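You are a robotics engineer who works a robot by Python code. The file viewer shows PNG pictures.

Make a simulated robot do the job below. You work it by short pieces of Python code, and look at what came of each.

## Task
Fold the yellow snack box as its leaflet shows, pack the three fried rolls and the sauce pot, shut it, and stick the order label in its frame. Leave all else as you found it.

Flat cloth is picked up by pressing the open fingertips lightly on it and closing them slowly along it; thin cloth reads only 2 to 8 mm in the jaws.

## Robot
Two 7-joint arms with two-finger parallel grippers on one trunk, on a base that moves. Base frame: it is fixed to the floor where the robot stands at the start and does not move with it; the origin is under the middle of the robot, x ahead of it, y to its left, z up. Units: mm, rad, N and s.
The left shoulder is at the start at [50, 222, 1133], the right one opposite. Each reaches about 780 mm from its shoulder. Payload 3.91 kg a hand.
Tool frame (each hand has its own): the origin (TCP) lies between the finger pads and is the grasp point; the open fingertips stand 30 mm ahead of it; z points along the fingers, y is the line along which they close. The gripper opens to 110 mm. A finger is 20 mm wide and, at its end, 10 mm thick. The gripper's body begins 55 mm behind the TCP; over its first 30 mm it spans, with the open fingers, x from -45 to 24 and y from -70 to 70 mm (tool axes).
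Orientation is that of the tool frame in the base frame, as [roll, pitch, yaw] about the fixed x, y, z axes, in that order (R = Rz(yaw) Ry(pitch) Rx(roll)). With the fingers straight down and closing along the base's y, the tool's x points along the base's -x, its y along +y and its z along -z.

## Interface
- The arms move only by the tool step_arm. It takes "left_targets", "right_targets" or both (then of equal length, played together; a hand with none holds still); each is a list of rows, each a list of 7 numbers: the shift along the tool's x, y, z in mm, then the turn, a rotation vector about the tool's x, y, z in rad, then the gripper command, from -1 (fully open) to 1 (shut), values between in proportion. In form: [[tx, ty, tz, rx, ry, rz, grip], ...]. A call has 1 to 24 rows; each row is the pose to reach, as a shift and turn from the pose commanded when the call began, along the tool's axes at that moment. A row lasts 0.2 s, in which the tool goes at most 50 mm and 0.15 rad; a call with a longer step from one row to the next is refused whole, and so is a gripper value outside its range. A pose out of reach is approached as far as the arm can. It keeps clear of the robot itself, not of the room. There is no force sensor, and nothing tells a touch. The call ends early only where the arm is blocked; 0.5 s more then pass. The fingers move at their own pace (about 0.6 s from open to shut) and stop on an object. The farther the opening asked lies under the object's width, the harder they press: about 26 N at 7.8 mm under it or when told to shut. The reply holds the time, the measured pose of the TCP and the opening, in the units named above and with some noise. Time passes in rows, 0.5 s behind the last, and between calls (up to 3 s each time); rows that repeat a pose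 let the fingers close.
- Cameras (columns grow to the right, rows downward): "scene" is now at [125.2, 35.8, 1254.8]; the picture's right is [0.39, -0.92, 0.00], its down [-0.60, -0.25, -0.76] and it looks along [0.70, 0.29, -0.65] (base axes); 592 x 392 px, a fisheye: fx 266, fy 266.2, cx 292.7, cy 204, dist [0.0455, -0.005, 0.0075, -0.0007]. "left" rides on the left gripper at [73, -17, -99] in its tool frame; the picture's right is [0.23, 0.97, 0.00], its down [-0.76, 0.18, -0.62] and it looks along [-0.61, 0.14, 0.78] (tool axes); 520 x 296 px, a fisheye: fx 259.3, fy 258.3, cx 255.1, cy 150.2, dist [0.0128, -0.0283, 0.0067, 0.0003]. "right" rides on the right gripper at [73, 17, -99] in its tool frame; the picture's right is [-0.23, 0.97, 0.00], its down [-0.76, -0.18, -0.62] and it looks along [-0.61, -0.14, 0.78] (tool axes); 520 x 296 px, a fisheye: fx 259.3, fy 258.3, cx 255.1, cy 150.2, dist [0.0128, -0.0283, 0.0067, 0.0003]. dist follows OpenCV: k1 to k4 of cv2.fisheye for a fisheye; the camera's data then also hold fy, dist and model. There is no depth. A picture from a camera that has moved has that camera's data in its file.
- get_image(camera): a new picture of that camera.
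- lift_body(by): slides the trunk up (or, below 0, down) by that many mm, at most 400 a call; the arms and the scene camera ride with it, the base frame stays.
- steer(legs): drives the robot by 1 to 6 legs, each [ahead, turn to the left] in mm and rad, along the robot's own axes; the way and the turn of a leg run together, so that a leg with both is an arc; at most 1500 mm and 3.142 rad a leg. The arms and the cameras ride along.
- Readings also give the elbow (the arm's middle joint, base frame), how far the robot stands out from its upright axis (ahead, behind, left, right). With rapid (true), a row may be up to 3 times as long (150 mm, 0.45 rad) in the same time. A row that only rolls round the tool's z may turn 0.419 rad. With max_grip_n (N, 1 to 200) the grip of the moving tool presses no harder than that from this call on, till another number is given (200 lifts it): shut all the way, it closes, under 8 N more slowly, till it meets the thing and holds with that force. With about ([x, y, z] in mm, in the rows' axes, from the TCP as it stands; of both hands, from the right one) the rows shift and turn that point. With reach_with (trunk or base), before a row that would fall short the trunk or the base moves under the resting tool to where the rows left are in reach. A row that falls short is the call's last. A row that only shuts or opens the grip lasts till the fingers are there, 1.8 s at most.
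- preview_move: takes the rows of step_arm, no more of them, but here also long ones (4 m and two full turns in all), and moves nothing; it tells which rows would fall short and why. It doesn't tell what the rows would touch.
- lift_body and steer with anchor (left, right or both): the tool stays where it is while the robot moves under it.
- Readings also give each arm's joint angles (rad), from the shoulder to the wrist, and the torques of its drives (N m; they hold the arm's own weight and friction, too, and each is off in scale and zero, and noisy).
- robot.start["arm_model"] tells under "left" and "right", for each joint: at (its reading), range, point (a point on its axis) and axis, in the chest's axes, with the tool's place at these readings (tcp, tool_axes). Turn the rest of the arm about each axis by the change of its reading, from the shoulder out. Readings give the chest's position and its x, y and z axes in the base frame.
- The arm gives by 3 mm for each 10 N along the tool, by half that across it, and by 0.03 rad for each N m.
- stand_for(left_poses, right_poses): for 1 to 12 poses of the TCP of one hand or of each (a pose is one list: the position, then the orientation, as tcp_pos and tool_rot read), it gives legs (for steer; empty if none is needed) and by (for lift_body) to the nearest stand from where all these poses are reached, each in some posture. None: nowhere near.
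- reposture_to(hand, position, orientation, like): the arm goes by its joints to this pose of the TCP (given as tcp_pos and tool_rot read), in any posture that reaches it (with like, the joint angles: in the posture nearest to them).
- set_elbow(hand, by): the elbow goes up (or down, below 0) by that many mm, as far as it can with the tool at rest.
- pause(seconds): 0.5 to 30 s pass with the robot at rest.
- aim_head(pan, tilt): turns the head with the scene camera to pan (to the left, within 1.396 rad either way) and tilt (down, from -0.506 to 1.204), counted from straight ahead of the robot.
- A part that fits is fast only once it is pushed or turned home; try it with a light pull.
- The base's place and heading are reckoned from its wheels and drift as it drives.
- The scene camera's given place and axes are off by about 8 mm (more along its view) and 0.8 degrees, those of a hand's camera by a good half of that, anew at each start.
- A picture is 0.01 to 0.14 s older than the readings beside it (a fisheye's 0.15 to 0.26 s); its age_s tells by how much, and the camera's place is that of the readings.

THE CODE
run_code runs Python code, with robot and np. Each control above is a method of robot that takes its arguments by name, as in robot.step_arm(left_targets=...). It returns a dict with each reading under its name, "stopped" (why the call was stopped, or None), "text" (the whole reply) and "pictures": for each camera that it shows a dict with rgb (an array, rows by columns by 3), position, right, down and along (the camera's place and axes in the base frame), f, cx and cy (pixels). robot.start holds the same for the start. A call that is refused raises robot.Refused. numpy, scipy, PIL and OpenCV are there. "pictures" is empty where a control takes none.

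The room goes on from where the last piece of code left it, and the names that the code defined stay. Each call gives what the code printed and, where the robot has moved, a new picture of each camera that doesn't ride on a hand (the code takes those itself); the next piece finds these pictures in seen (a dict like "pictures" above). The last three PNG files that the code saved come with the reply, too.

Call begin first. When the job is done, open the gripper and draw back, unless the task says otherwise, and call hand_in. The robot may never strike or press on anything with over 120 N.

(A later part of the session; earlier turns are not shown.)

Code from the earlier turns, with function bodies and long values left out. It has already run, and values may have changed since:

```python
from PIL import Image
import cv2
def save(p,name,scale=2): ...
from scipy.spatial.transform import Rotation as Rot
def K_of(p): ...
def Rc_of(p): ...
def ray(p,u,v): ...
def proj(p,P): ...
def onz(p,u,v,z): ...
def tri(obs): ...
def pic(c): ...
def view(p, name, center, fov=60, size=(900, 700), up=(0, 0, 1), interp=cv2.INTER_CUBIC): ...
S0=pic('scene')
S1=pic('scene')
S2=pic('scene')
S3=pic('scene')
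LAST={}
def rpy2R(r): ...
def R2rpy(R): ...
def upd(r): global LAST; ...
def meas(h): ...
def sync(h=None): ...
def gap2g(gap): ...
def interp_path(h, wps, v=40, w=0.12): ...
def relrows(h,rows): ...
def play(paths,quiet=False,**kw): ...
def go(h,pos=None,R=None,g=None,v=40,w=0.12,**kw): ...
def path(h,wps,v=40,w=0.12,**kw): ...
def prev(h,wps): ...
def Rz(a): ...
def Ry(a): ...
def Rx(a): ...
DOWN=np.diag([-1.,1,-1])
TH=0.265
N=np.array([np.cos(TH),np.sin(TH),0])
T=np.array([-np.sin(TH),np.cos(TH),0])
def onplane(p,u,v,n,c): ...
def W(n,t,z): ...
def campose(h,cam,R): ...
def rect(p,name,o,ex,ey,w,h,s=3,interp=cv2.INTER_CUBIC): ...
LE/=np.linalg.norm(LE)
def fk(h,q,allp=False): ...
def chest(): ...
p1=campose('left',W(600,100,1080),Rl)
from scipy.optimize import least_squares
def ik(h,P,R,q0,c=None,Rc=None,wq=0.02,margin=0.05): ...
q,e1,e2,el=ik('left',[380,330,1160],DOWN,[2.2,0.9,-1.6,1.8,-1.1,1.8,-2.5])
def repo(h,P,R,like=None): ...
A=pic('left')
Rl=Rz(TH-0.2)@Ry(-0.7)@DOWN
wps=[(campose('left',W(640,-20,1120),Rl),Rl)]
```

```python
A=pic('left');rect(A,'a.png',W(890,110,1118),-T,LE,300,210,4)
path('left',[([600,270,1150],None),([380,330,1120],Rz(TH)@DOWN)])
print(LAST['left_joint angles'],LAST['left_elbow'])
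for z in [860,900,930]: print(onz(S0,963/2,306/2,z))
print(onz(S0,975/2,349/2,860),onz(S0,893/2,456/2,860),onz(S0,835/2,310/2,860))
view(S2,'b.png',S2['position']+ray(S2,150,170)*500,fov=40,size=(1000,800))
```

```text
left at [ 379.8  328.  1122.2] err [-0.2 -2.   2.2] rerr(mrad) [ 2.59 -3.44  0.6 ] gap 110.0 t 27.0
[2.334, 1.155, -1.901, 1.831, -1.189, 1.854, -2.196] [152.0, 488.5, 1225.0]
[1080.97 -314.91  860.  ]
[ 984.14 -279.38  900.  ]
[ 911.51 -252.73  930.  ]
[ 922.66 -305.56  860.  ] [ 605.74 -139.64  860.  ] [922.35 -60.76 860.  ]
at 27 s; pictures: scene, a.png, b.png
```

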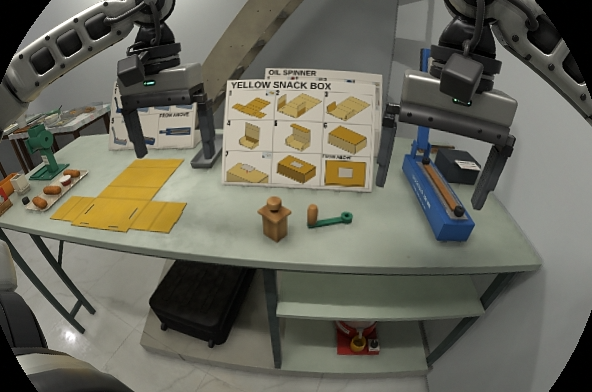

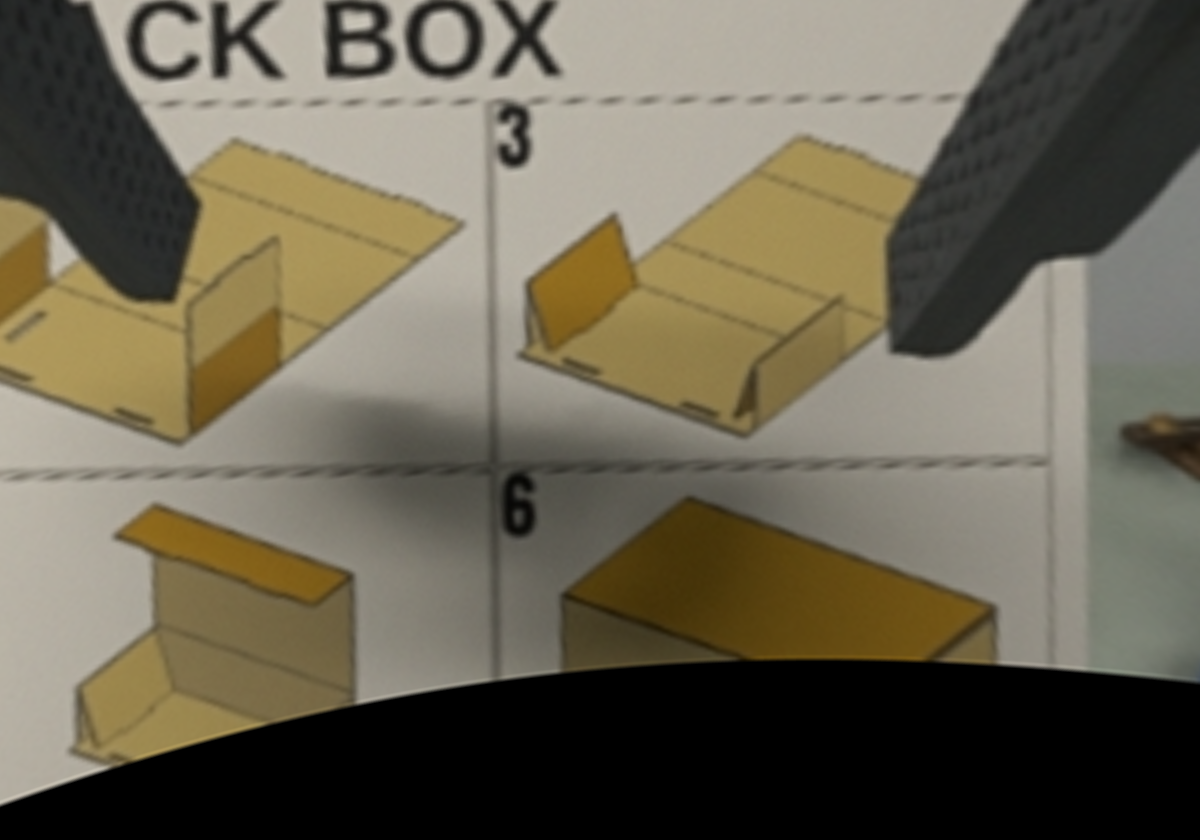

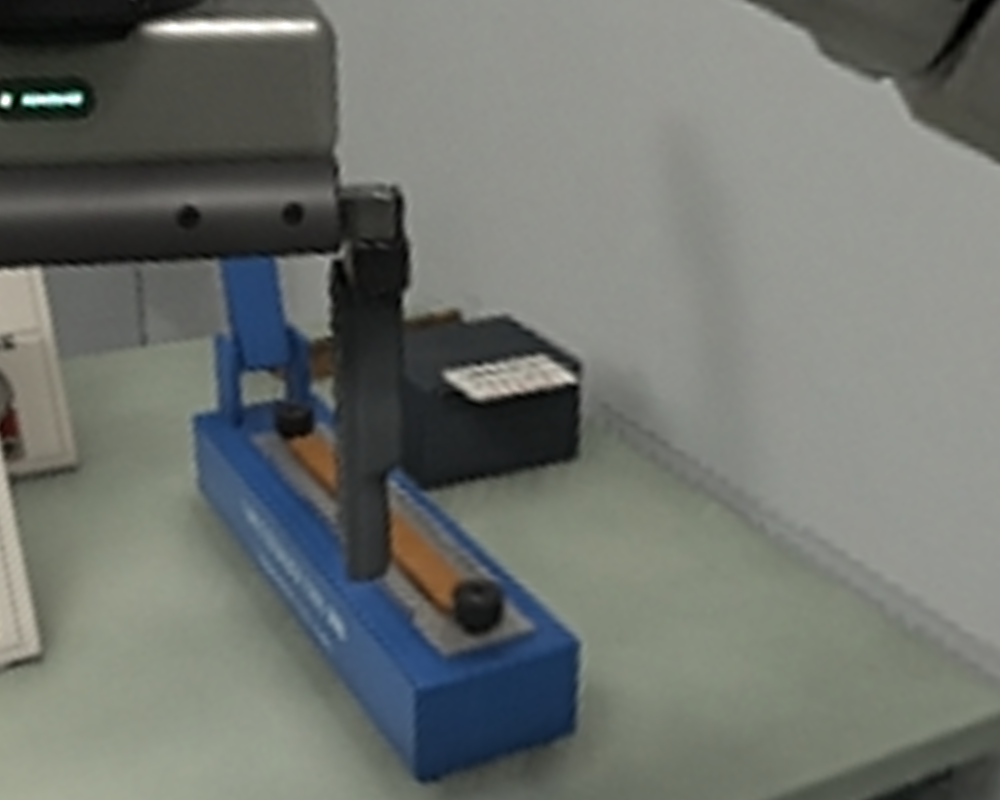

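```python
def nt(P): return np.array([P@N,P@T,P[2]])
for nme,p,u,v in [('platform',S0,300,655),('platform2',S0,600,715),('platform3',S0,860,722),('legL',S0,186,620),('bin',S3,280,283),('wall',S3,247,350),('wall2',S3,232,420),('bin',S1,150,552),('wall',S1,125,570),('wall',S1,133,680),('rwall',S2,527,672),('rwall2',S2,712,757),('cab',S1,175,500)]:
    print(nme,nt(onz(p,u/2,v/2,0)))
for uv in [(124,395),(361,421),(397,365),(296,279),(386,281),(100,365),(128,339),(168,305),(155,320)]: print(nt(onz(S0,uv[0]/2,uv[1]/2,860)))
```

```text
platform [500.66 799.78   0.  ]
platform2 [506.88  18.41   0.  ]
platform3 [ 515.68 -612.62    0.  ]
legL [ 488.29 1216.37    0.  ]
bin [-374.38 1765.27    0.  ]
wall [-523.25 1481.54    0.  ]
wall2 [-595.6  1206.78    0.  ]
bin [-421.18 1803.22    0.  ]
wall [-532.9  1773.33    0.  ]
wall [-560.46 1279.25    0.  ]
rwall [ 534.33 -594.83    0.  ]
rwall2 [  30.74 -600.35    0.  ]
cab [-281.58 2042.79    0.  ]
[520.91 761.2  860.  ]
[526.45 318.46 860.  ]
[636.74 318.61 860.  ]
[874.61 641.2  860.  ]
[867.7  444.12 860.  ]
[585.32 910.16 860.  ]
[663.82 912.08 860.  ]
[780.73 910.92 860.  ]
[727.06 895.79 860.  ]
at 27 s; pictures: none, as the robot has not moved
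```

```python
upd(robot.aim_head(pan=0.0,tilt=1.2));S4=pic('scene');save(S4,'a.png')
go('right',[380,-200,1120],DOWN)
print(LAST['text'])
```

```text
right at [ 379.3 -199.3 1119.2] err [-0.7  0.7 -0.8] rerr(mrad) [ 2.59 -1.    1.59] gap 110.0 t 29.8
time: 29.8
left_tcp_pos: [379.9, 328.1, 1122.1]
left_tool_rot: [3.14, 0.002, -2.876]
left_finger_gap: 110.0
left_joint angles: [2.368, 1.148, -1.944, 1.827, -1.176, 1.841, -2.204]
left_joint torques: [8.33, -6.21, 5.44, -1.59, -0.11, 0.06, -0.01]
left_elbow: [149.8, 487.0, 1226.0]
right_tcp_pos: [379.3, -199.3, 1119.2]
right_tool_rot: [3.139, 0.001, -3.14]
right_finger_gap: 110.0
right_joint angles: [2.037, 0.867, -1.539, 1.894, -1.152, 1.831, -2.056]
right_joint torques: [9.29, -2.83, 5.23, -2.64, -0.06, 0.09, -0.03]
right_elbow: [232.7, -435.9, 1228.0]
right joints allow a turn about the tool's z of: [5.411, -0.873]
trunk travel left (down, up): [-375.0, 107.0]
robot x, y, heading: [0.8, 0.9, 0.005]
stands out: [427.0, 293.0, 554.0, 497.0]
chest position: [-1.0, -0.8, 1132.8]
chest axes: [[1.0, 0.0, -0.0001], [0.0, 1.0, -0.0001], [0.0001, 0.0001, 1.0]]
head pan, tilt: [0.0, 1.199]
at 30 s; pictures: scene, a.png
```

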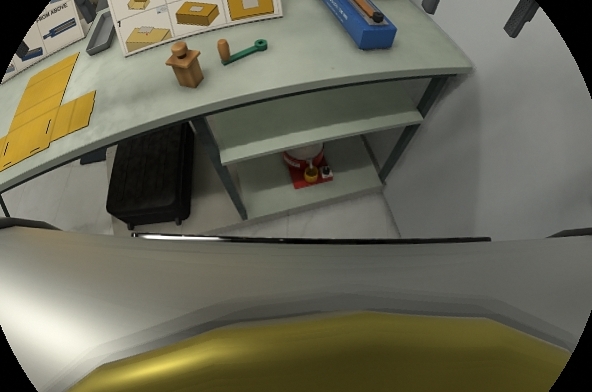

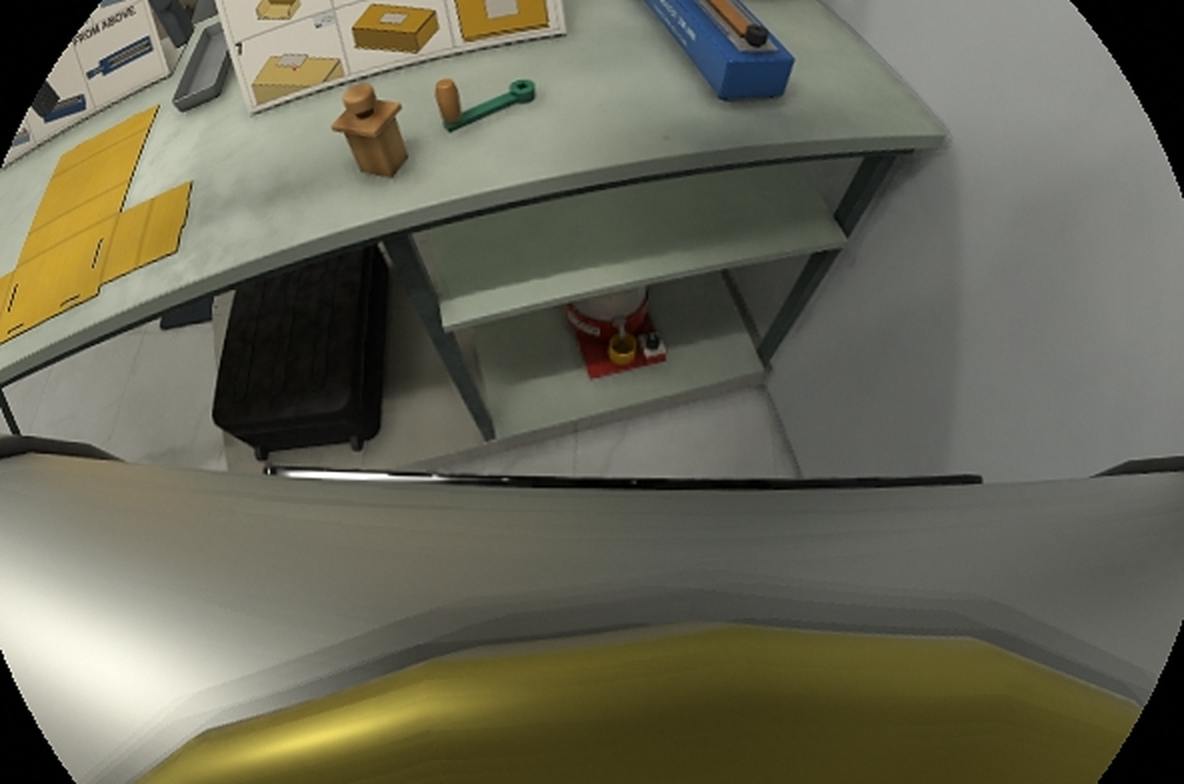

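```python
upd(robot.aim_head(pan=0.0,tilt=0.6))
def steer(legs,**kw):
    r=upd(robot.steer(legs=[[float(a),float(b)] for a,b in legs],**kw));sync()
    x,y,hd=r['robot x, y, heading'];print(r['stopped'],'robot n,t',nt(np.array([x,y,0]))[:2],'hd-TH',round(hd-TH,3),'time',r['time']);return r
steer([[0,TH-0.005],[45,0],[0,1.2]])
save(pic('scene'),'a.png')
```

```text
None robot n,t [42.56 -0.46] hd-TH 1.154 time 36.0
at 36 s; pictures: scene, a.png
```

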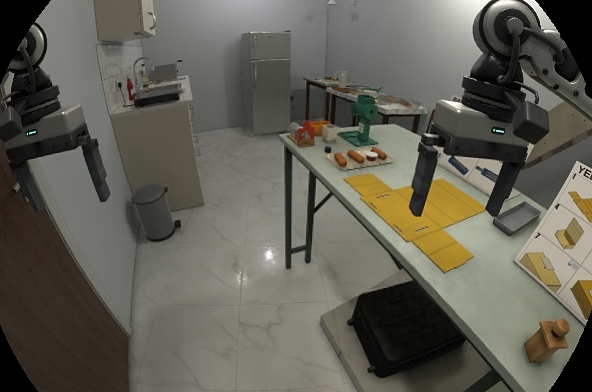

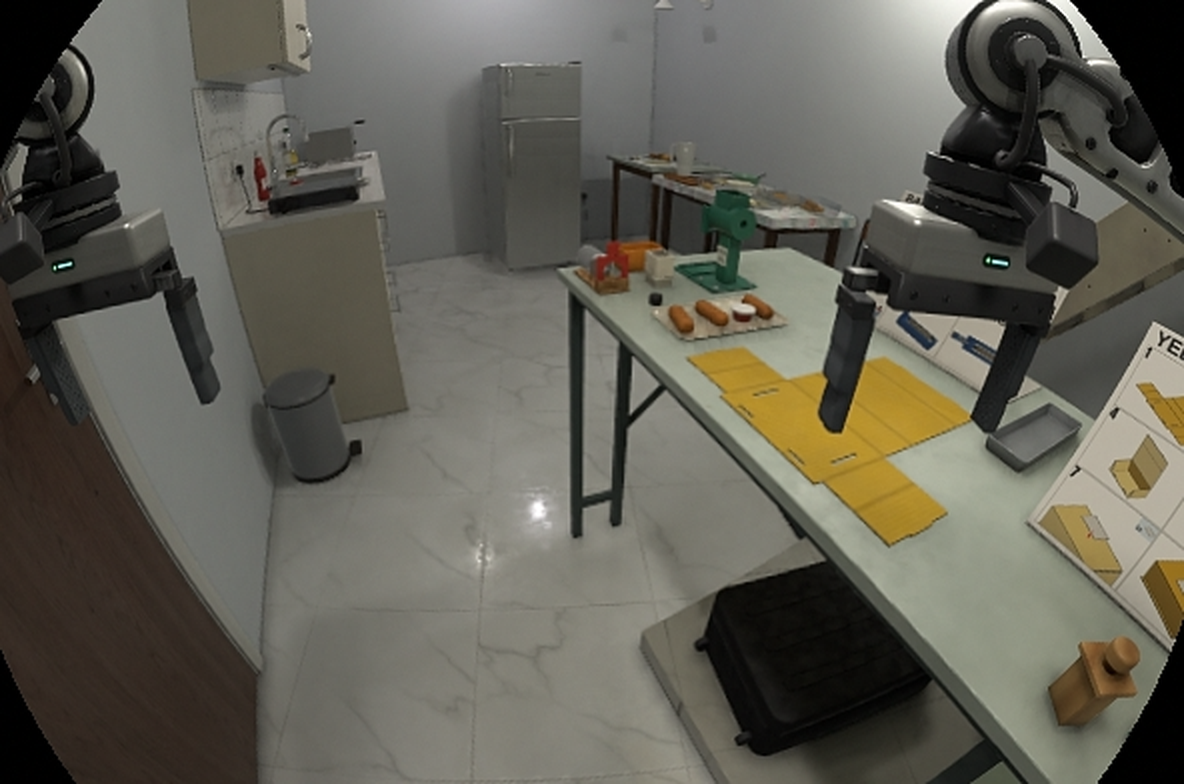

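```python
S5=seen['scene']
for u,v in [(275,483),(260,675),(255,783),(641,640),(715,783)]: print(nt(onz(S5,u/2,v/2,0)))
print('handle',nt(onz(S5,35/2,375/2,1030)))
def rob2base(P):
    c,Rc=chest();c=c.copy();c[2]=0;return c+Rc@np.array(P,float)
c,Rc=chest()
go('left',rob2base([420,130,1130]),Rc@DOWN)
print(LAST['stands out'],LAST['left_joint angles'])
```

```text
[-438.18 1834.58    0.  ]
[-478.48 1000.68    0.  ]
[-509.81  690.22    0.  ]
[543.33 752.78   0.  ]
[510.91 326.17   0.  ]
handle [-397.28  809.32 1030.  ]
left at [ -19.4  447.1 1131. ] err [0.9  0.55 0.93] rerr(mrad) [-4.65  3.14  0.42] gap 110.0 t 37.7
[469.0, 293.0, 432.0, 497.0] [2.229, 0.562, -1.826, 1.646, -1.014, 1.655, -2.108]
at 38 s; pictures: scene
```

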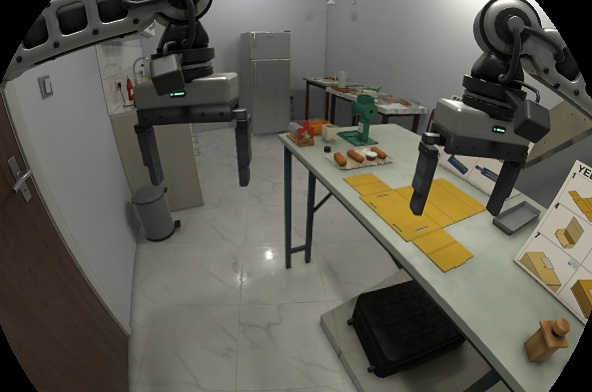

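```python
steer([[0,0.29],[540,0]])
S6=pic('scene');save(S6,'a.png')
```

```text
None robot n,t [118.5  545.09] hd-TH 1.442 time 42.0
at 42 s; pictures: scene, a.png
```

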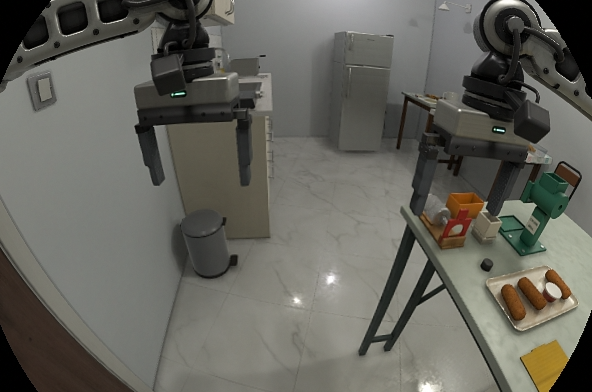

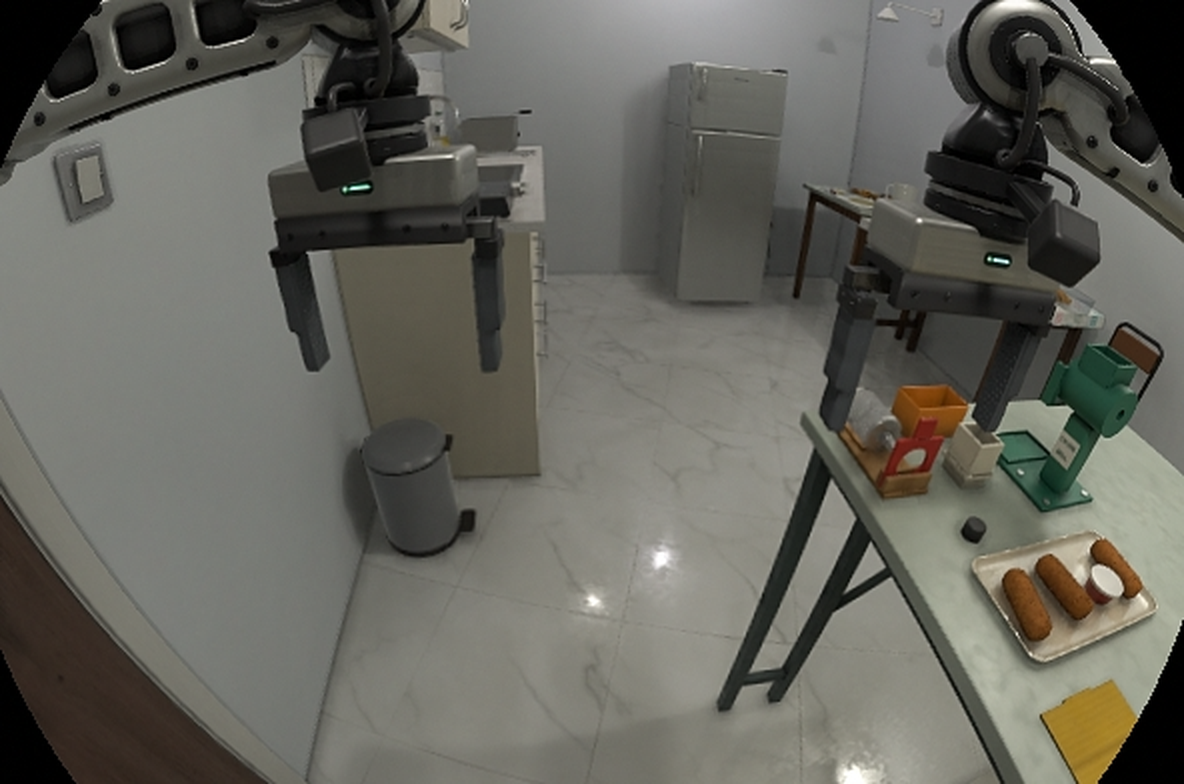

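```python
steer([[0,-1.5]])
upd(robot.aim_head(pan=0.0,tilt=0.75))
S7=pic('scene');save(S7,'a.png')
```

```text
None robot n,t [122.67 540.23] hd-TH 0.012 time 46.1
at 47 s; pictures: scene, a.png
```

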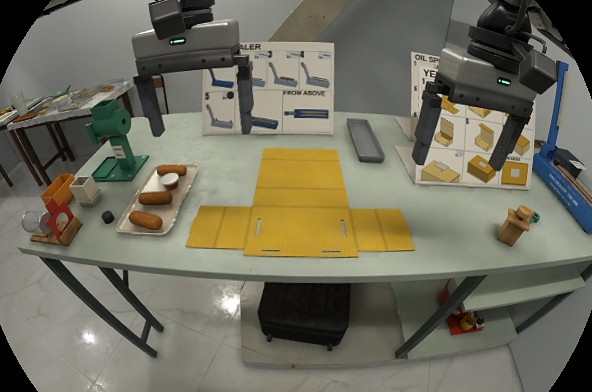

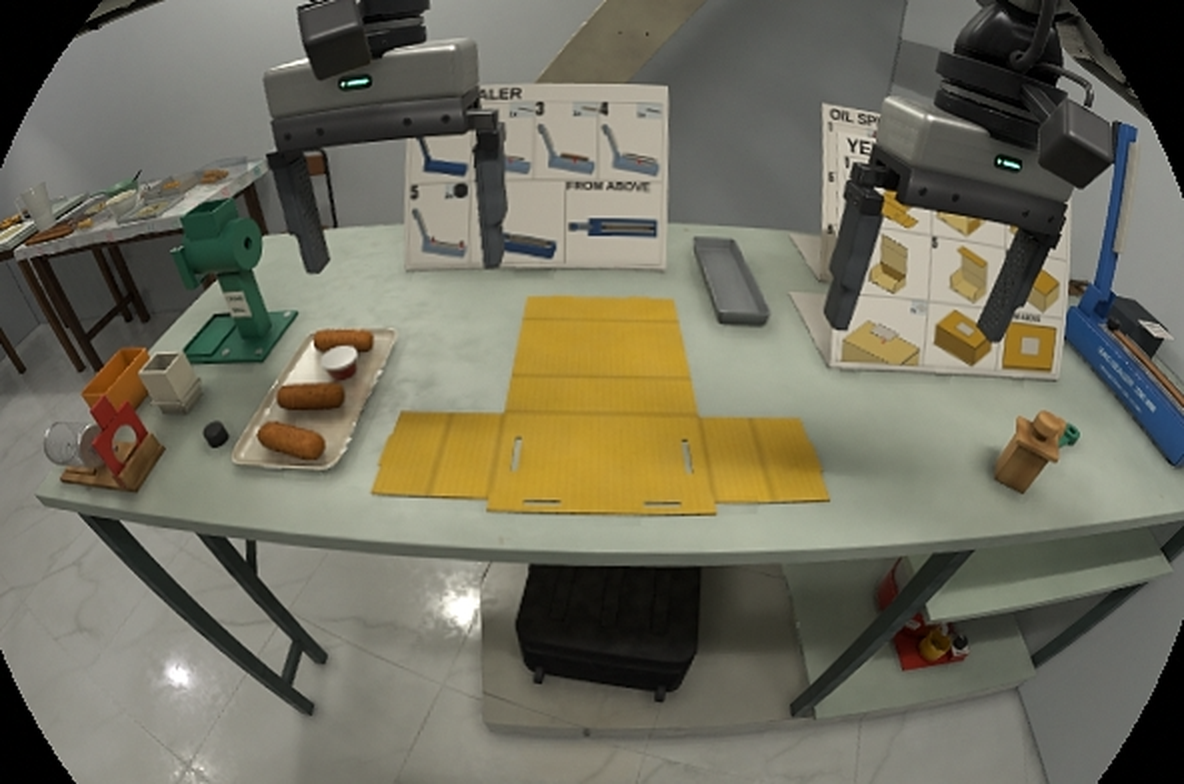

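```python
for nme,(u,v) in dict(FL=(487,511),FR=(717,514),wLn=(372,493),wLf=(402,411),wRn=(830,500),wRf=(802,418),BL=(528,297),BR=(673,299),hL=(504,413),hR=(698,417),e1=(300,537),e2=(600,551),e3=(900,541)).items():
    print(nme,nt(onz(S7,u/2,v/2,860)))
RD=Rz(TH)@DOWN
play({'left':interp_path('left',[(W(590,660,1030),RD)]),'right':interp_path('right',[(W(590,400,1030),RD)])})
L1=pic('left');R1=pic('right');save(L1,'a.png');save(R1,'b.png')
```

```text
FL [530.52 637.64 860.  ]
FR [529.51 428.89 860.  ]
wLn [545.54 754.2  860.  ]
wLf [660.52 753.49 860.  ]
wRn [542.35 312.64 860.  ]
wRf [656.12 310.72 860.  ]
BL [896.91 635.32 860.  ]
BR [895.99 430.34 860.  ]
hL [659.35 637.72 860.  ]
hR [656.35 429.93 860.  ]
e1 [489.07 812.86 860.  ]
e2 [491.03 535.43 860.  ]
e3 [490.59 252.71 860.  ]
left at [ 398.2  791.1 1030. ] err [ 1.66 -0.39  0.  ] rerr(mrad) [ 3.47  0.94 -3.41] gap 110.0 t 48.4
right at [ 465.8  542.6 1031. ] err [1.16 2.04 1.  ] rerr(mrad) [-3.3   2.21  6.6 ] gap 110.0 t 48.4
at 48 s; pictures: scene, a.png, b.png
```

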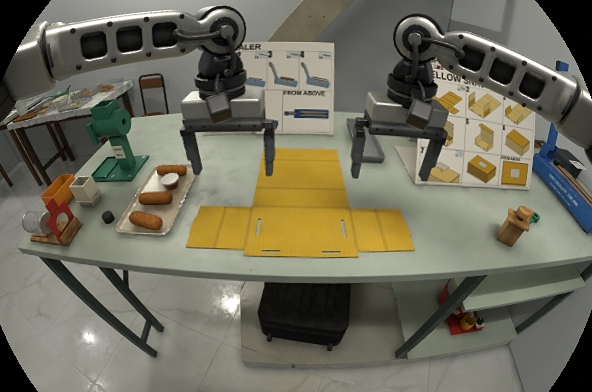

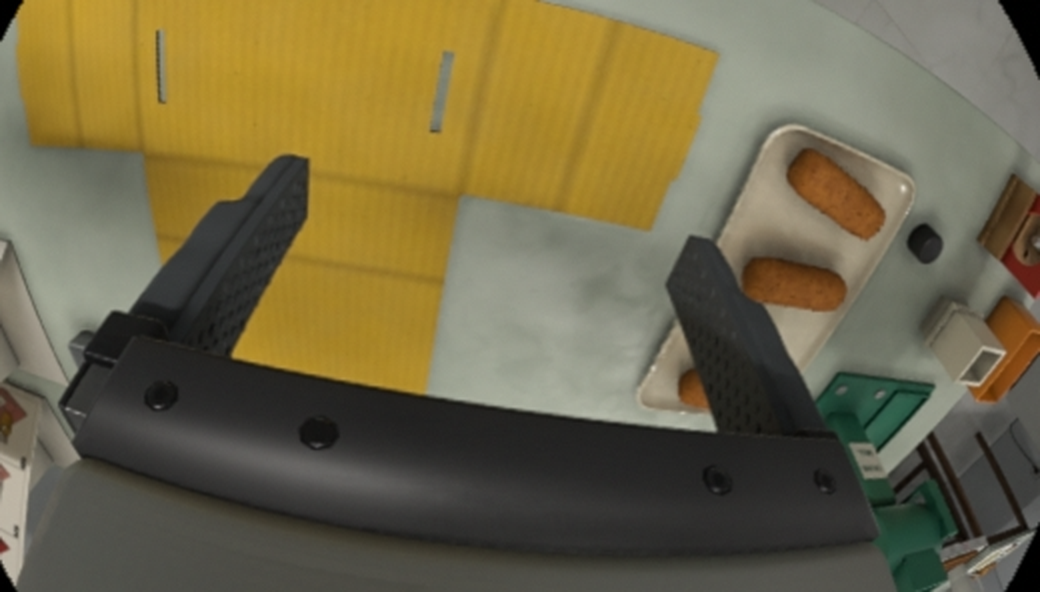

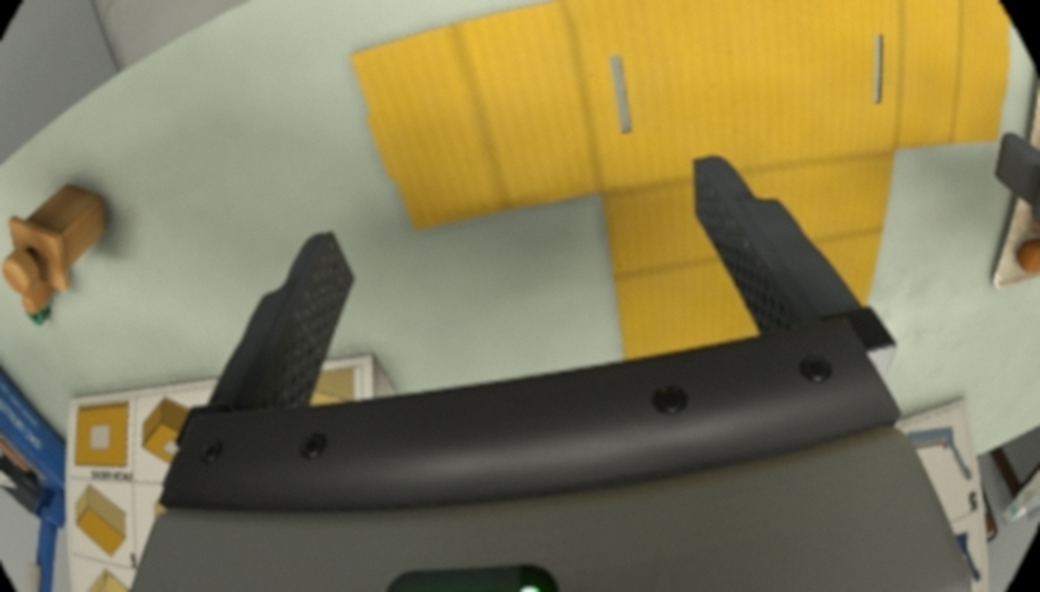

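```python
def top(p,name,z=861,n0=910,t0=780,w=500,h=440,s=2.4,grid=False):
    im=rect(p,None,W(n0,t0,z),-T,-N,w,h,s).copy()
    if grid:
        for n in range(int(np.ceil((n0-h)/50)*50),int(n0),50):
            y=int((n0-n)*s);cv2.line(im,(0,y),(12,y),(255,0,0),1);cv2.putText(im,str(n),(14,y+4),0,0.4,(255,0,0))
        for t in range(int(np.ceil((t0-w)/50)*50),int(t0),50):
            x=int((t0-t)*s);cv2.line(im,(x,0),(x,12),(255,0,0),1);cv2.putText(im,str(t),(x-12,24),0,0.4,(255,0,0))
    if name: Image.fromarray(im).save(name)
    return im
def ori(yaw=0,pitch=0,roll=0): 
    # yaw about vertical; pitch>0: fingers point forward; roll>0: fingers point to the left (before yaw)
    return Rz(TH+yaw)@Ry(-pitch)@Rx(roll)@DOWN
CAL={'left':[L1],'right':[R1]}
poses=[((510,660,1040),(0,0,0)),((520,640,980),(-0.5,0,0)),((600,680,970),(0.4,-0.3,0)),((560,660,1050),(0,0.25,-0.3)),((620,680,960),(-0.9,-0.2,0)),((700,650,1020),(-0.3,0.1,-0.2))]
for (n,t,z),(y,pi,ro) in poses:
    play({'left':interp_path('left',[(W(n,t,z),ori(y,pi,ro))]),'right':interp_path('right',[(W(n,1066-t,z),ori(-y,pi,-ro))])},quiet=True)
    for h in CAL: CAL[h].append(pic(h))
play({'left':interp_path('left',[(W(520,760,1100),RD)]),'right':interp_path('right',[(W(520,306,1100),RD)])})
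S8=pic('scene')
for h,f in (('left','a.png'),('right','b.png')):
    ims=[top(p,None,s=1) for p in CAL[h]]+[top(S8,None,s=1)]
    Image.fromarray(np.vstack([np.hstack(ims[:4]),np.hstack(ims[4:])])).save(f)
```

```text
!!! STOP/SHORT None
time: 57.5
left_tcp_pos: [413.0, 812.7, 974.0]
left_tool_rot: [-3.129, -0.133, 2.612]
left_finger_gap: 110.0
left_joint angles: [1.644, 0.436, -1.576, 1.372, -1.482, 1.742, -3.011]
left_joint torques: [14.32, 0.62, 5.65, 0.05, -0.06, 0.09, 0.04]
left_elbow: [196.5, 964.0, 1149.0]
left hand out of reach, approached as far as the arm can: row 9 (row 9: joint 7 at its end (1 is at the shoulder); short by 13.0 mm and 0.122 rad)
right_tcp_pos: [488.9, 536.8, 973.4]
right_tool_rot: [3.127, -0.13, -2.088]
right_finger_gap: 110.0
right_joint angles: [1.555, 0.532, -1.443, 1.435, -1.569, 1.815, -3.011]
right_joint torques: [13.71, -0.71, 5.3, 0.13, 0.02, 0.03, 0.05]
right_elbow: [375.8, 298.2, 1128.4]
right hand out of reach, approached as far as the arm can: row 9 (row 9: joint 7 at its end (1 is at the shoulder); short by 14.0 mm and 0.122 rad)
left joints allow a turn about the tool's z of: [0.0, -5.934]
right joints allow a turn about the tool's z of: [5.934, 0.0]
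trunk travel left (down, up): [-374.0, 108.0]
robot x, y, heading: [-23.1, 553.5, 0.277]
stands out: [565.0, 293.0, 392.0, 423.0]
chest position: [-25.3, 554.1, 1130.9]
chest axes: [[0.9611, 0.2761, 0.0001], [-0.2761, 0.9611, 0.0], [-0.0001, -0.0001, 1.0]]
head pan, tilt: [0.002, 0.75]
Traceback (most recent call last):
  File "code21", line 17, in <module>
    play({'left':interp_path('left',[(W(n,t,z),ori(y,pi,ro))]),'right':interp_path('right',[(W(n,1066-t,z),ori(-y,pi,-ro))])},quiet=True)
    ~~~~^^^^^^^^^^^^^^^^^^^^^^^^^^^^^^^^^^^^^^^^^^^^^^^^^^^^^^^^^^^^^^^^^^^^^^^^^^^^^^^^^^^^^^^^^^^^^^^^^^^^^^^^^^^^^^^^^^^^^^^^^^^^^^^^^
  File "code4", line 45, in play
    raise RuntimeError('stopped')
RuntimeError: stopped
at 57 s; pictures: scene
```

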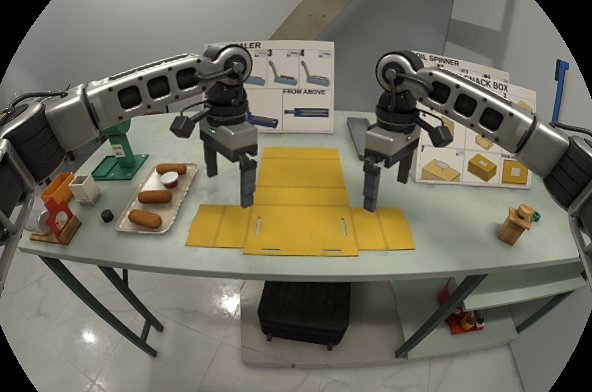

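```python
for h in CAL: CAL[h].append(pic(h))
for (n,t,z),(y,pi,ro) in poses[-1:]:
    play({'left':interp_path('left',[(W(n,t,z),ori(y,pi,ro))]),'right':interp_path('right',[(W(n,1066-t,z),ori(-y,pi,-ro))])},quiet=True)
    for h in CAL: CAL[h].append(pic(h))
play({'left':interp_path('left',[(W(520,760,1100),RD)]),'right':interp_path('right',[(W(520,306,1100),RD)])})
S8=pic('scene')
for h,f in (('left','a.png'),('right','b.png')):
    ims=[top(p,None,s=1) for p in CAL[h]]+[top(S8,None,s=1)]
    Image.fromarray(np.vstack([np.hstack(ims[:4]),np.hstack(ims[4:])])).save(f)
```

```text
left at [ 303.7  870.3 1097.9] err [ 0.9   0.64 -2.1 ] rerr(mrad) [-2.68 -3.84  0.59] gap 110.0 t 60.6
right at [ 424.2  427.9 1098.3] err [ 2.5  -3.61 -1.7 ] rerr(mrad) [-3.47 -0.94  0.59] gap 110.0 t 60.6
at 61 s; pictures: scene, a.png, b.png
```

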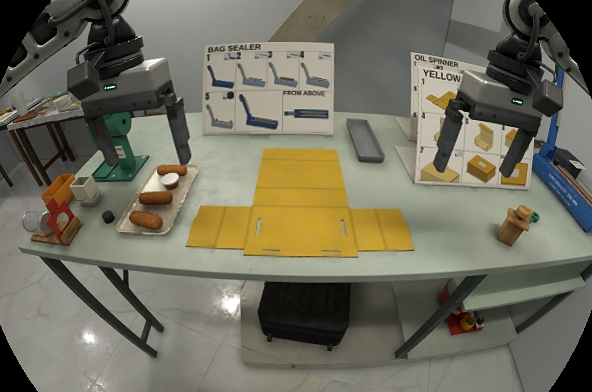

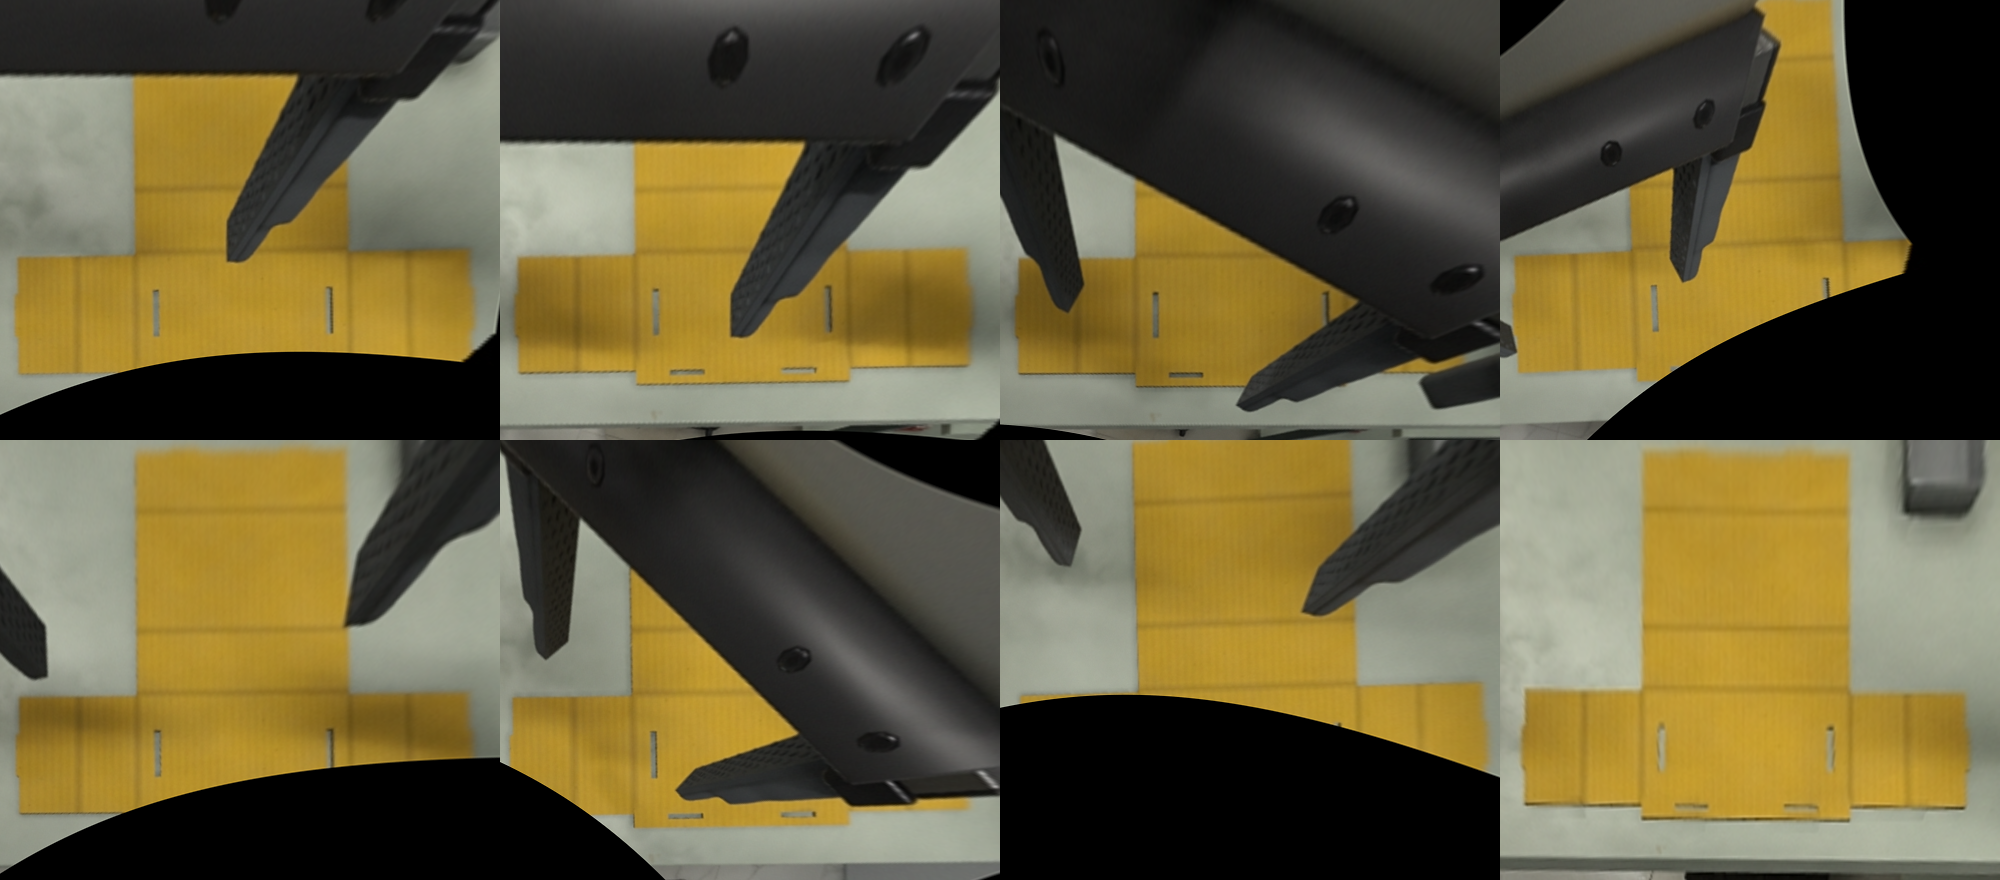

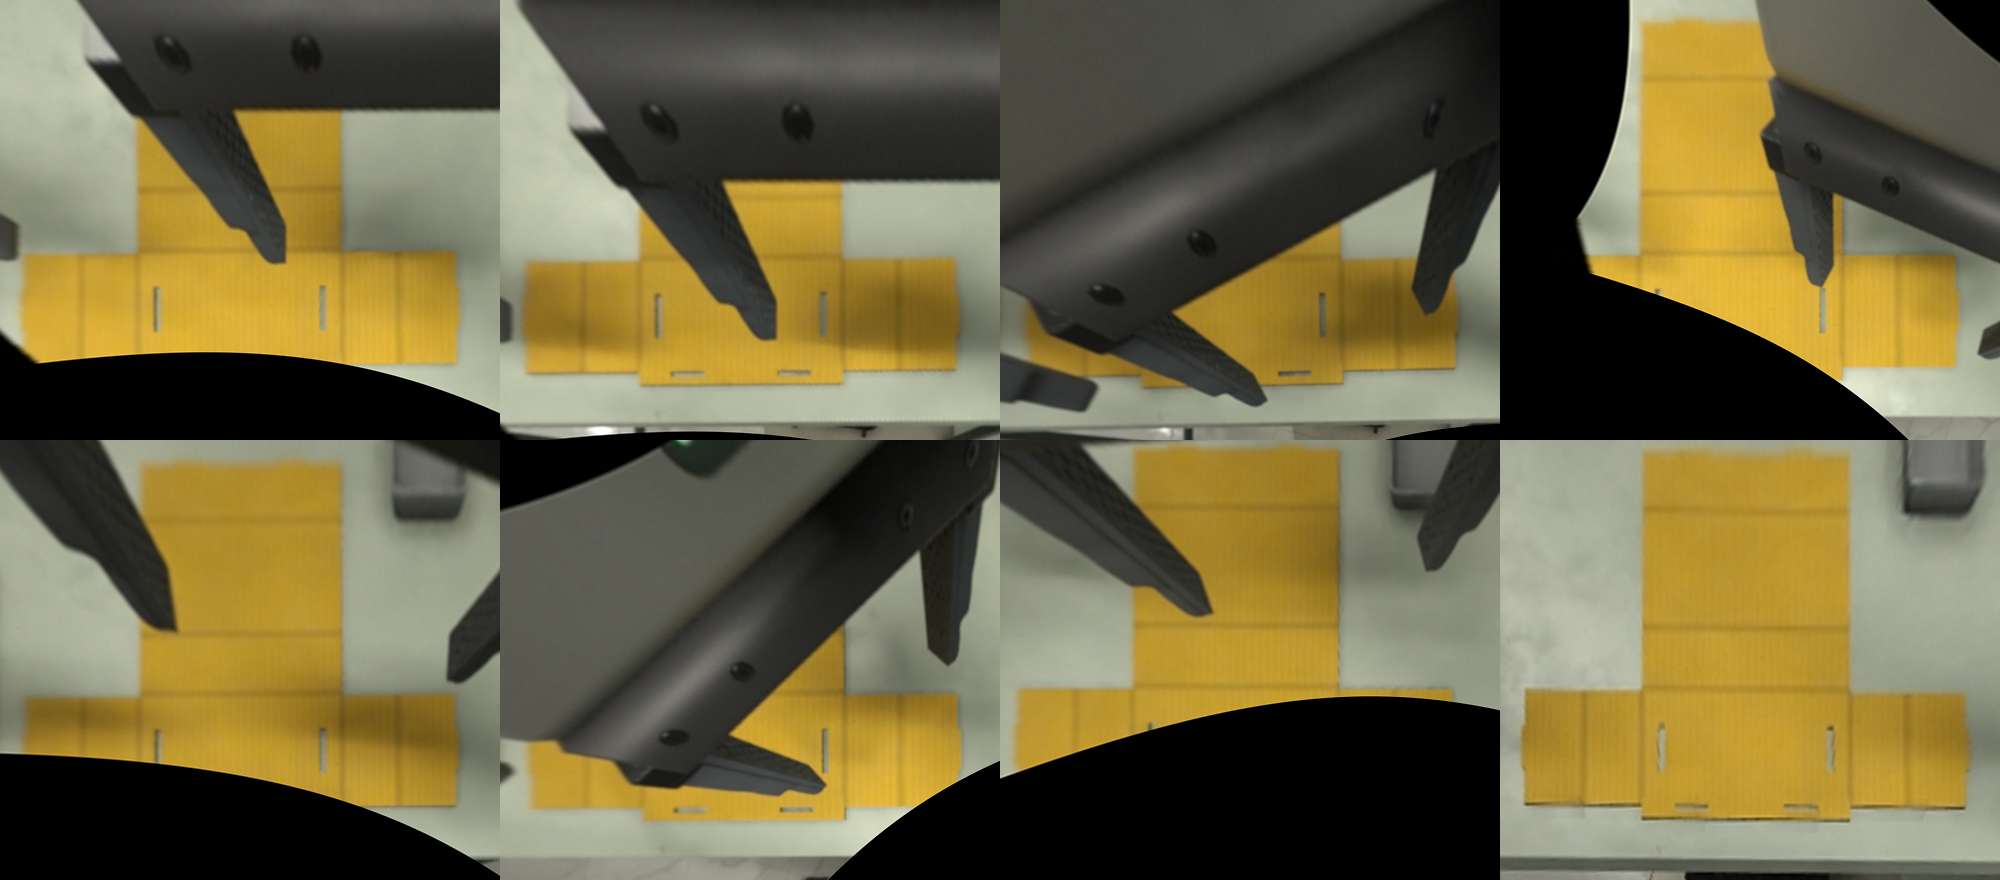

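```python
def yel(im):
    f=im.astype(np.float32);s=f.sum(2)+40
    return np.clip(((f[...,0]-f[...,2])/s-0.03)/0.3,0,1)
s=3
W0=dict(n0=930,t0=790,w=520,h=440,s=s)
def px2W(x,y,z=861): return W(930-y/s,790-x/s,z)
# synthetic template in blank coords (a forward from floor front edge, b to the left)
def synth():
    im=np.zeros((440*s*2,520*s*2),np.float32)
    def box(a0,a1,b0,b1,v):
        im[int(round((930-528-a1)*s*2)):int(round((930-528-a0)*s*2)),int(round((790-535-b1)*s*2)):int(round((790-535-b0)*s*2))]=v
    box(0,368,-104,104,1);box(13,128,-221,221,1)
    for sg in (1,-1):
        box(48,94,sg*85-3,sg*85+3,0);box(10,15,sg*55-17,sg*55+17,0)
    return cv2.GaussianBlur(cv2.resize(im,None,fx=.5,fy=.5,interpolation=cv2.INTER_AREA),(0,0),3)
SY=synth()
FE=[(13,221),(128,221),(13,-221),(128,-221),(128,104),(128,-104),(0,104),(0,-104),(71,85),(71,-85),(12.5,55),(12.5,-55),(368,104),(368,-104)]
def feats(p):
    im=top(p,None,**W0);Y=yel(im);dark=(im.astype(int).sum(2)<170).astype(np.float32);out={}
    for i,(a,b) in enumerate(FE):
        x=int(round((790-535-b)*s));y=int(round((930-528-a)*s))
        hx,hy=(12*s,12*s)
        if i in(8,9): hx,hy=9*s,29*s
        if i in(10,11): hx,hy=24*s,7*s
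        if i in(6,7): hx,hy=12*s,9*s
        m=12*s
        t=SY[y-hy:y+hy+1,x-hx:x+hx+1]
        r=cv2.matchTemplate(Y[y-hy-m:y+hy+m+1,x-hx-m:x+hx+m+1],t,cv2.TM_CCOEFF_NORMED)
        _,mx,_,(lx,ly)=cv2.minMaxLoc(r)
        X,Yy=x+lx-m,y+ly-m
        if mx>0.8 and 0<lx<2*m and 0<ly<2*m and dark[Yy-hy:Yy+hy,X-hx:X+hx].mean()<0.06:
            out[i]=proj(p,px2W(X,Yy))
    return out
VIEWS=[(h,p) for h in CAL for p in CAL[h]]+[('scene',S8),('scene',S7)]
OBS=[feats(p) for h,p in VIEWS]
print([len(o) for o in OBS])
def corr(p,x):
    q=dict(p);Rc=Rc_of(p);q['position']=p['position']+Rc@x[:3];R=Rc@Rot.from_rotvec(x[3:6]).as_matrix()
    q['right'],q['down'],q['along']=R[:,0],R[:,1],R[:,2];return q
CI={'left':0,'right':1,'scene':2};nf=len(FE);nv=len(VIEWS)
def res(x,show=False):
    cam=x[:18].reshape(3,6)*[1,1,1,.001,.001,.001];z=x[18];pts=x[19:19+2*nf].reshape(nf,2);dv=x[19+2*nf:].reshape(nv,6)
    P=np.array([W(528+a+pts[i,0],535+b+pts[i,1],861+z) for i,(a,b) in enumerate(FE)]);r=[]
    for k,((h,p),o) in enumerate(zip(VIEWS,OBS)):
        q=corr(p,cam[CI[h]]+dv[k]*[1,1,1,.001,.001,.001]);ids=list(o)
        if ids:
            e=proj(q,P[ids])-np.array([o[i] for i in ids]);r+=list(e.ravel()/0.6)
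            if show: print(h,np.abs(e).max().round(2),dv[k])
    r+=list((x[:18].reshape(3,6)/np.array([[4,4,4,8,8,8],[4,4,4,8,8,8],[7,7,10,14,14,14]])).ravel())
    r+=list((dv/[.7,.7,.7,2,2,2]).ravel())+list(pts.ravel()/10)
    return np.array(r)
sol=least_squares(res,np.zeros(19+2*nf+6*nv),loss='soft_l1');x=sol.x;res(x,True)
print(x[:18].reshape(3,6),'z',861+x[18]);cov=np.linalg.inv(sol.jac.T@sol.jac);print(np.sqrt(np.diag(cov))[:19])
print(np.array(FE)+x[19:19+2*nf].reshape(nf,2)+[528,535])
CC={h:x[:18].reshape(3,6)[i]*[1,1,1,.001,.001,.001] for h,i in CI.items()}
```

```text
[7, 11, 5, 5, 8, 8, 1, 7, 12, 6, 5, 8, 8, 4, 14, 14]
left 0.2 [-0.31  0.37  0.31 -1.15 -0.18 -0.4 ]
left 0.32 [ 0.01 -0.14 -0.36  0.31 -0.41 -0.74]
left 0.85 [ 0.53  0.23 -0.45 -0.5   2.15 -1.08]
left 1.73 [-0.49 -0.59 -0.18  0.73 -3.09 14.72]
left 0.65 [ 0.18  1.23 -0.08 -1.28  0.06 -1.24]
left 0.48 [-0.59  0.07  1.53 -0.21 -0.21 -0.2 ]
left 3.48 [ 1.04 -1.8   0.02  1.87  1.59  3.01]
right 0.37 [-0.49 -0.8  -0.32  2.11 -1.01  0.04]
right 0.45 [-0.11  0.82 -0.12 -1.67  0.43  1.43]
right 0.92 [-0.12  0.3   0.21 -0.67 -1.8   4.85]
right 2.06 [ 0.45  0.13  0.26 -0.72  0.96 -1.63]
right 0.53 [ 0.9   1.03 -0.32 -1.75  5.47  0.42]
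right 0.62 [ 0.11 -0.26  0.41  0.51 -0.36 -0.88]
right 1.17 [-0.61 -2.48 -0.23  2.59 -0.57 -2.12]
scene 5.63 [ 0.08  0.06 -0.17 -0.14  0.14 -0.17]
scene 0.46 [-0.13 -0.04  0.14  0.26 -0.19 -0.02]
[[  1.79  -0.34  -0.32 -11.24   5.71   8.22]
 [ -1.32   2.83 -11.55  -9.45   0.31  -0.91]
 [ -8.43   2.08  -9.47   6.15  -2.33 -12.59]] z 861.8638608755754
[1.33 1.44 1.8  3.83 3.59 3.36 1.24 1.49 1.95 3.84 3.37 3.27 2.96 2.4
 2.65 4.17 5.23 3.52 1.66]
[[539.46 766.48]
 [656.49 767.54]
 [543.58 318.94]
 [660.54 319.75]
 [657.44 649.09]
 [659.83 438.02]
 [527.06 648.24]
 [528.79 436.97]
 [599.06 628.6 ]
 [600.5  457.64]
 [538.51 598.14]
 [539.59 487.05]
 [905.13 650.88]
 [906.64 439.79]]
at 61 s; pictures: none, as the robot has not moved
```

```python
def pic(c):
    p=corr(robot.get_image(camera=c)['pictures'][c],CC[c]);p['cam']=c;return p
BO=W(527.9,542.6,0);BY=TH+0.0075
def B(a,b,z): return BO+Rz(BY)@np.array([a,b,0.])+np.array([0,0,ZT+z])
ZT=859.0
def inB(P): return Rz(BY).T@(np.asarray(P)-BO)-np.array([0,0,ZT])
def ori(yaw=0,pitch=0,roll=0): return Rz(BY+yaw)@Ry(-pitch)@Rx(roll)@DOWN
def overlay(p,name,lines,scale=2,crop=None):
    im=np.array(Image.fromarray(p['rgb']).resize((p['rgb'].shape[1]*scale,p['rgb'].shape[0]*scale),Image.LANCZOS))
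    for L in lines:
        L=np.array(L,float)
        if len(L)==1:
            uv=(proj(p,L[0])+.5)*scale-.5;cv2.circle(im,(int(uv[0]),int(uv[1])),3,(255,0,0),1);continue
        pts=np.vstack([np.linspace(L[i],L[i+1],12) for i in range(len(L)-1)])
        uv=((proj(p,pts)+.5)*scale-.5)
        cv2.polylines(im,[np.round(uv*8).astype(np.int32)],False,(255,0,0),1,cv2.LINE_AA,3)
    if crop: im=im[crop[1]*scale:crop[3]*scale,crop[0]*scale:crop[2]*scale]
    if name: Image.fromarray(im).save(name)
    return im
def finger_lines(h):
    P,R=meas(h);g=LAST[h+'_finger_gap']/2;out=[]
    for sg in(1,-1):
        out.append([P+R@np.array(v) for v in [(10,sg*g,30),(10,sg*(g+10),30),(-10,sg*(g+10),30),(-10,sg*g,30),(10,sg*g,30),(10,sg*g,-30)]])
    return out
ims=[]
for h in ['left','right']:
    p=pic(h);ims.append(overlay(p,None,finger_lines(h),4,(70,50,420,200)))
Image.fromarray(np.vstack(ims)).save('a.png')
p=pic('scene');overlay(p,'b.png',finger_lines('left')+finger_lines('right')+[[B(0,105.5,3),B(378,105.5,3),B(378,-105.5,3),B(0,-105.5,3),B(0,105.5,3)]],3)
```

```text
at 61 s; pictures: a.png, b.png
```

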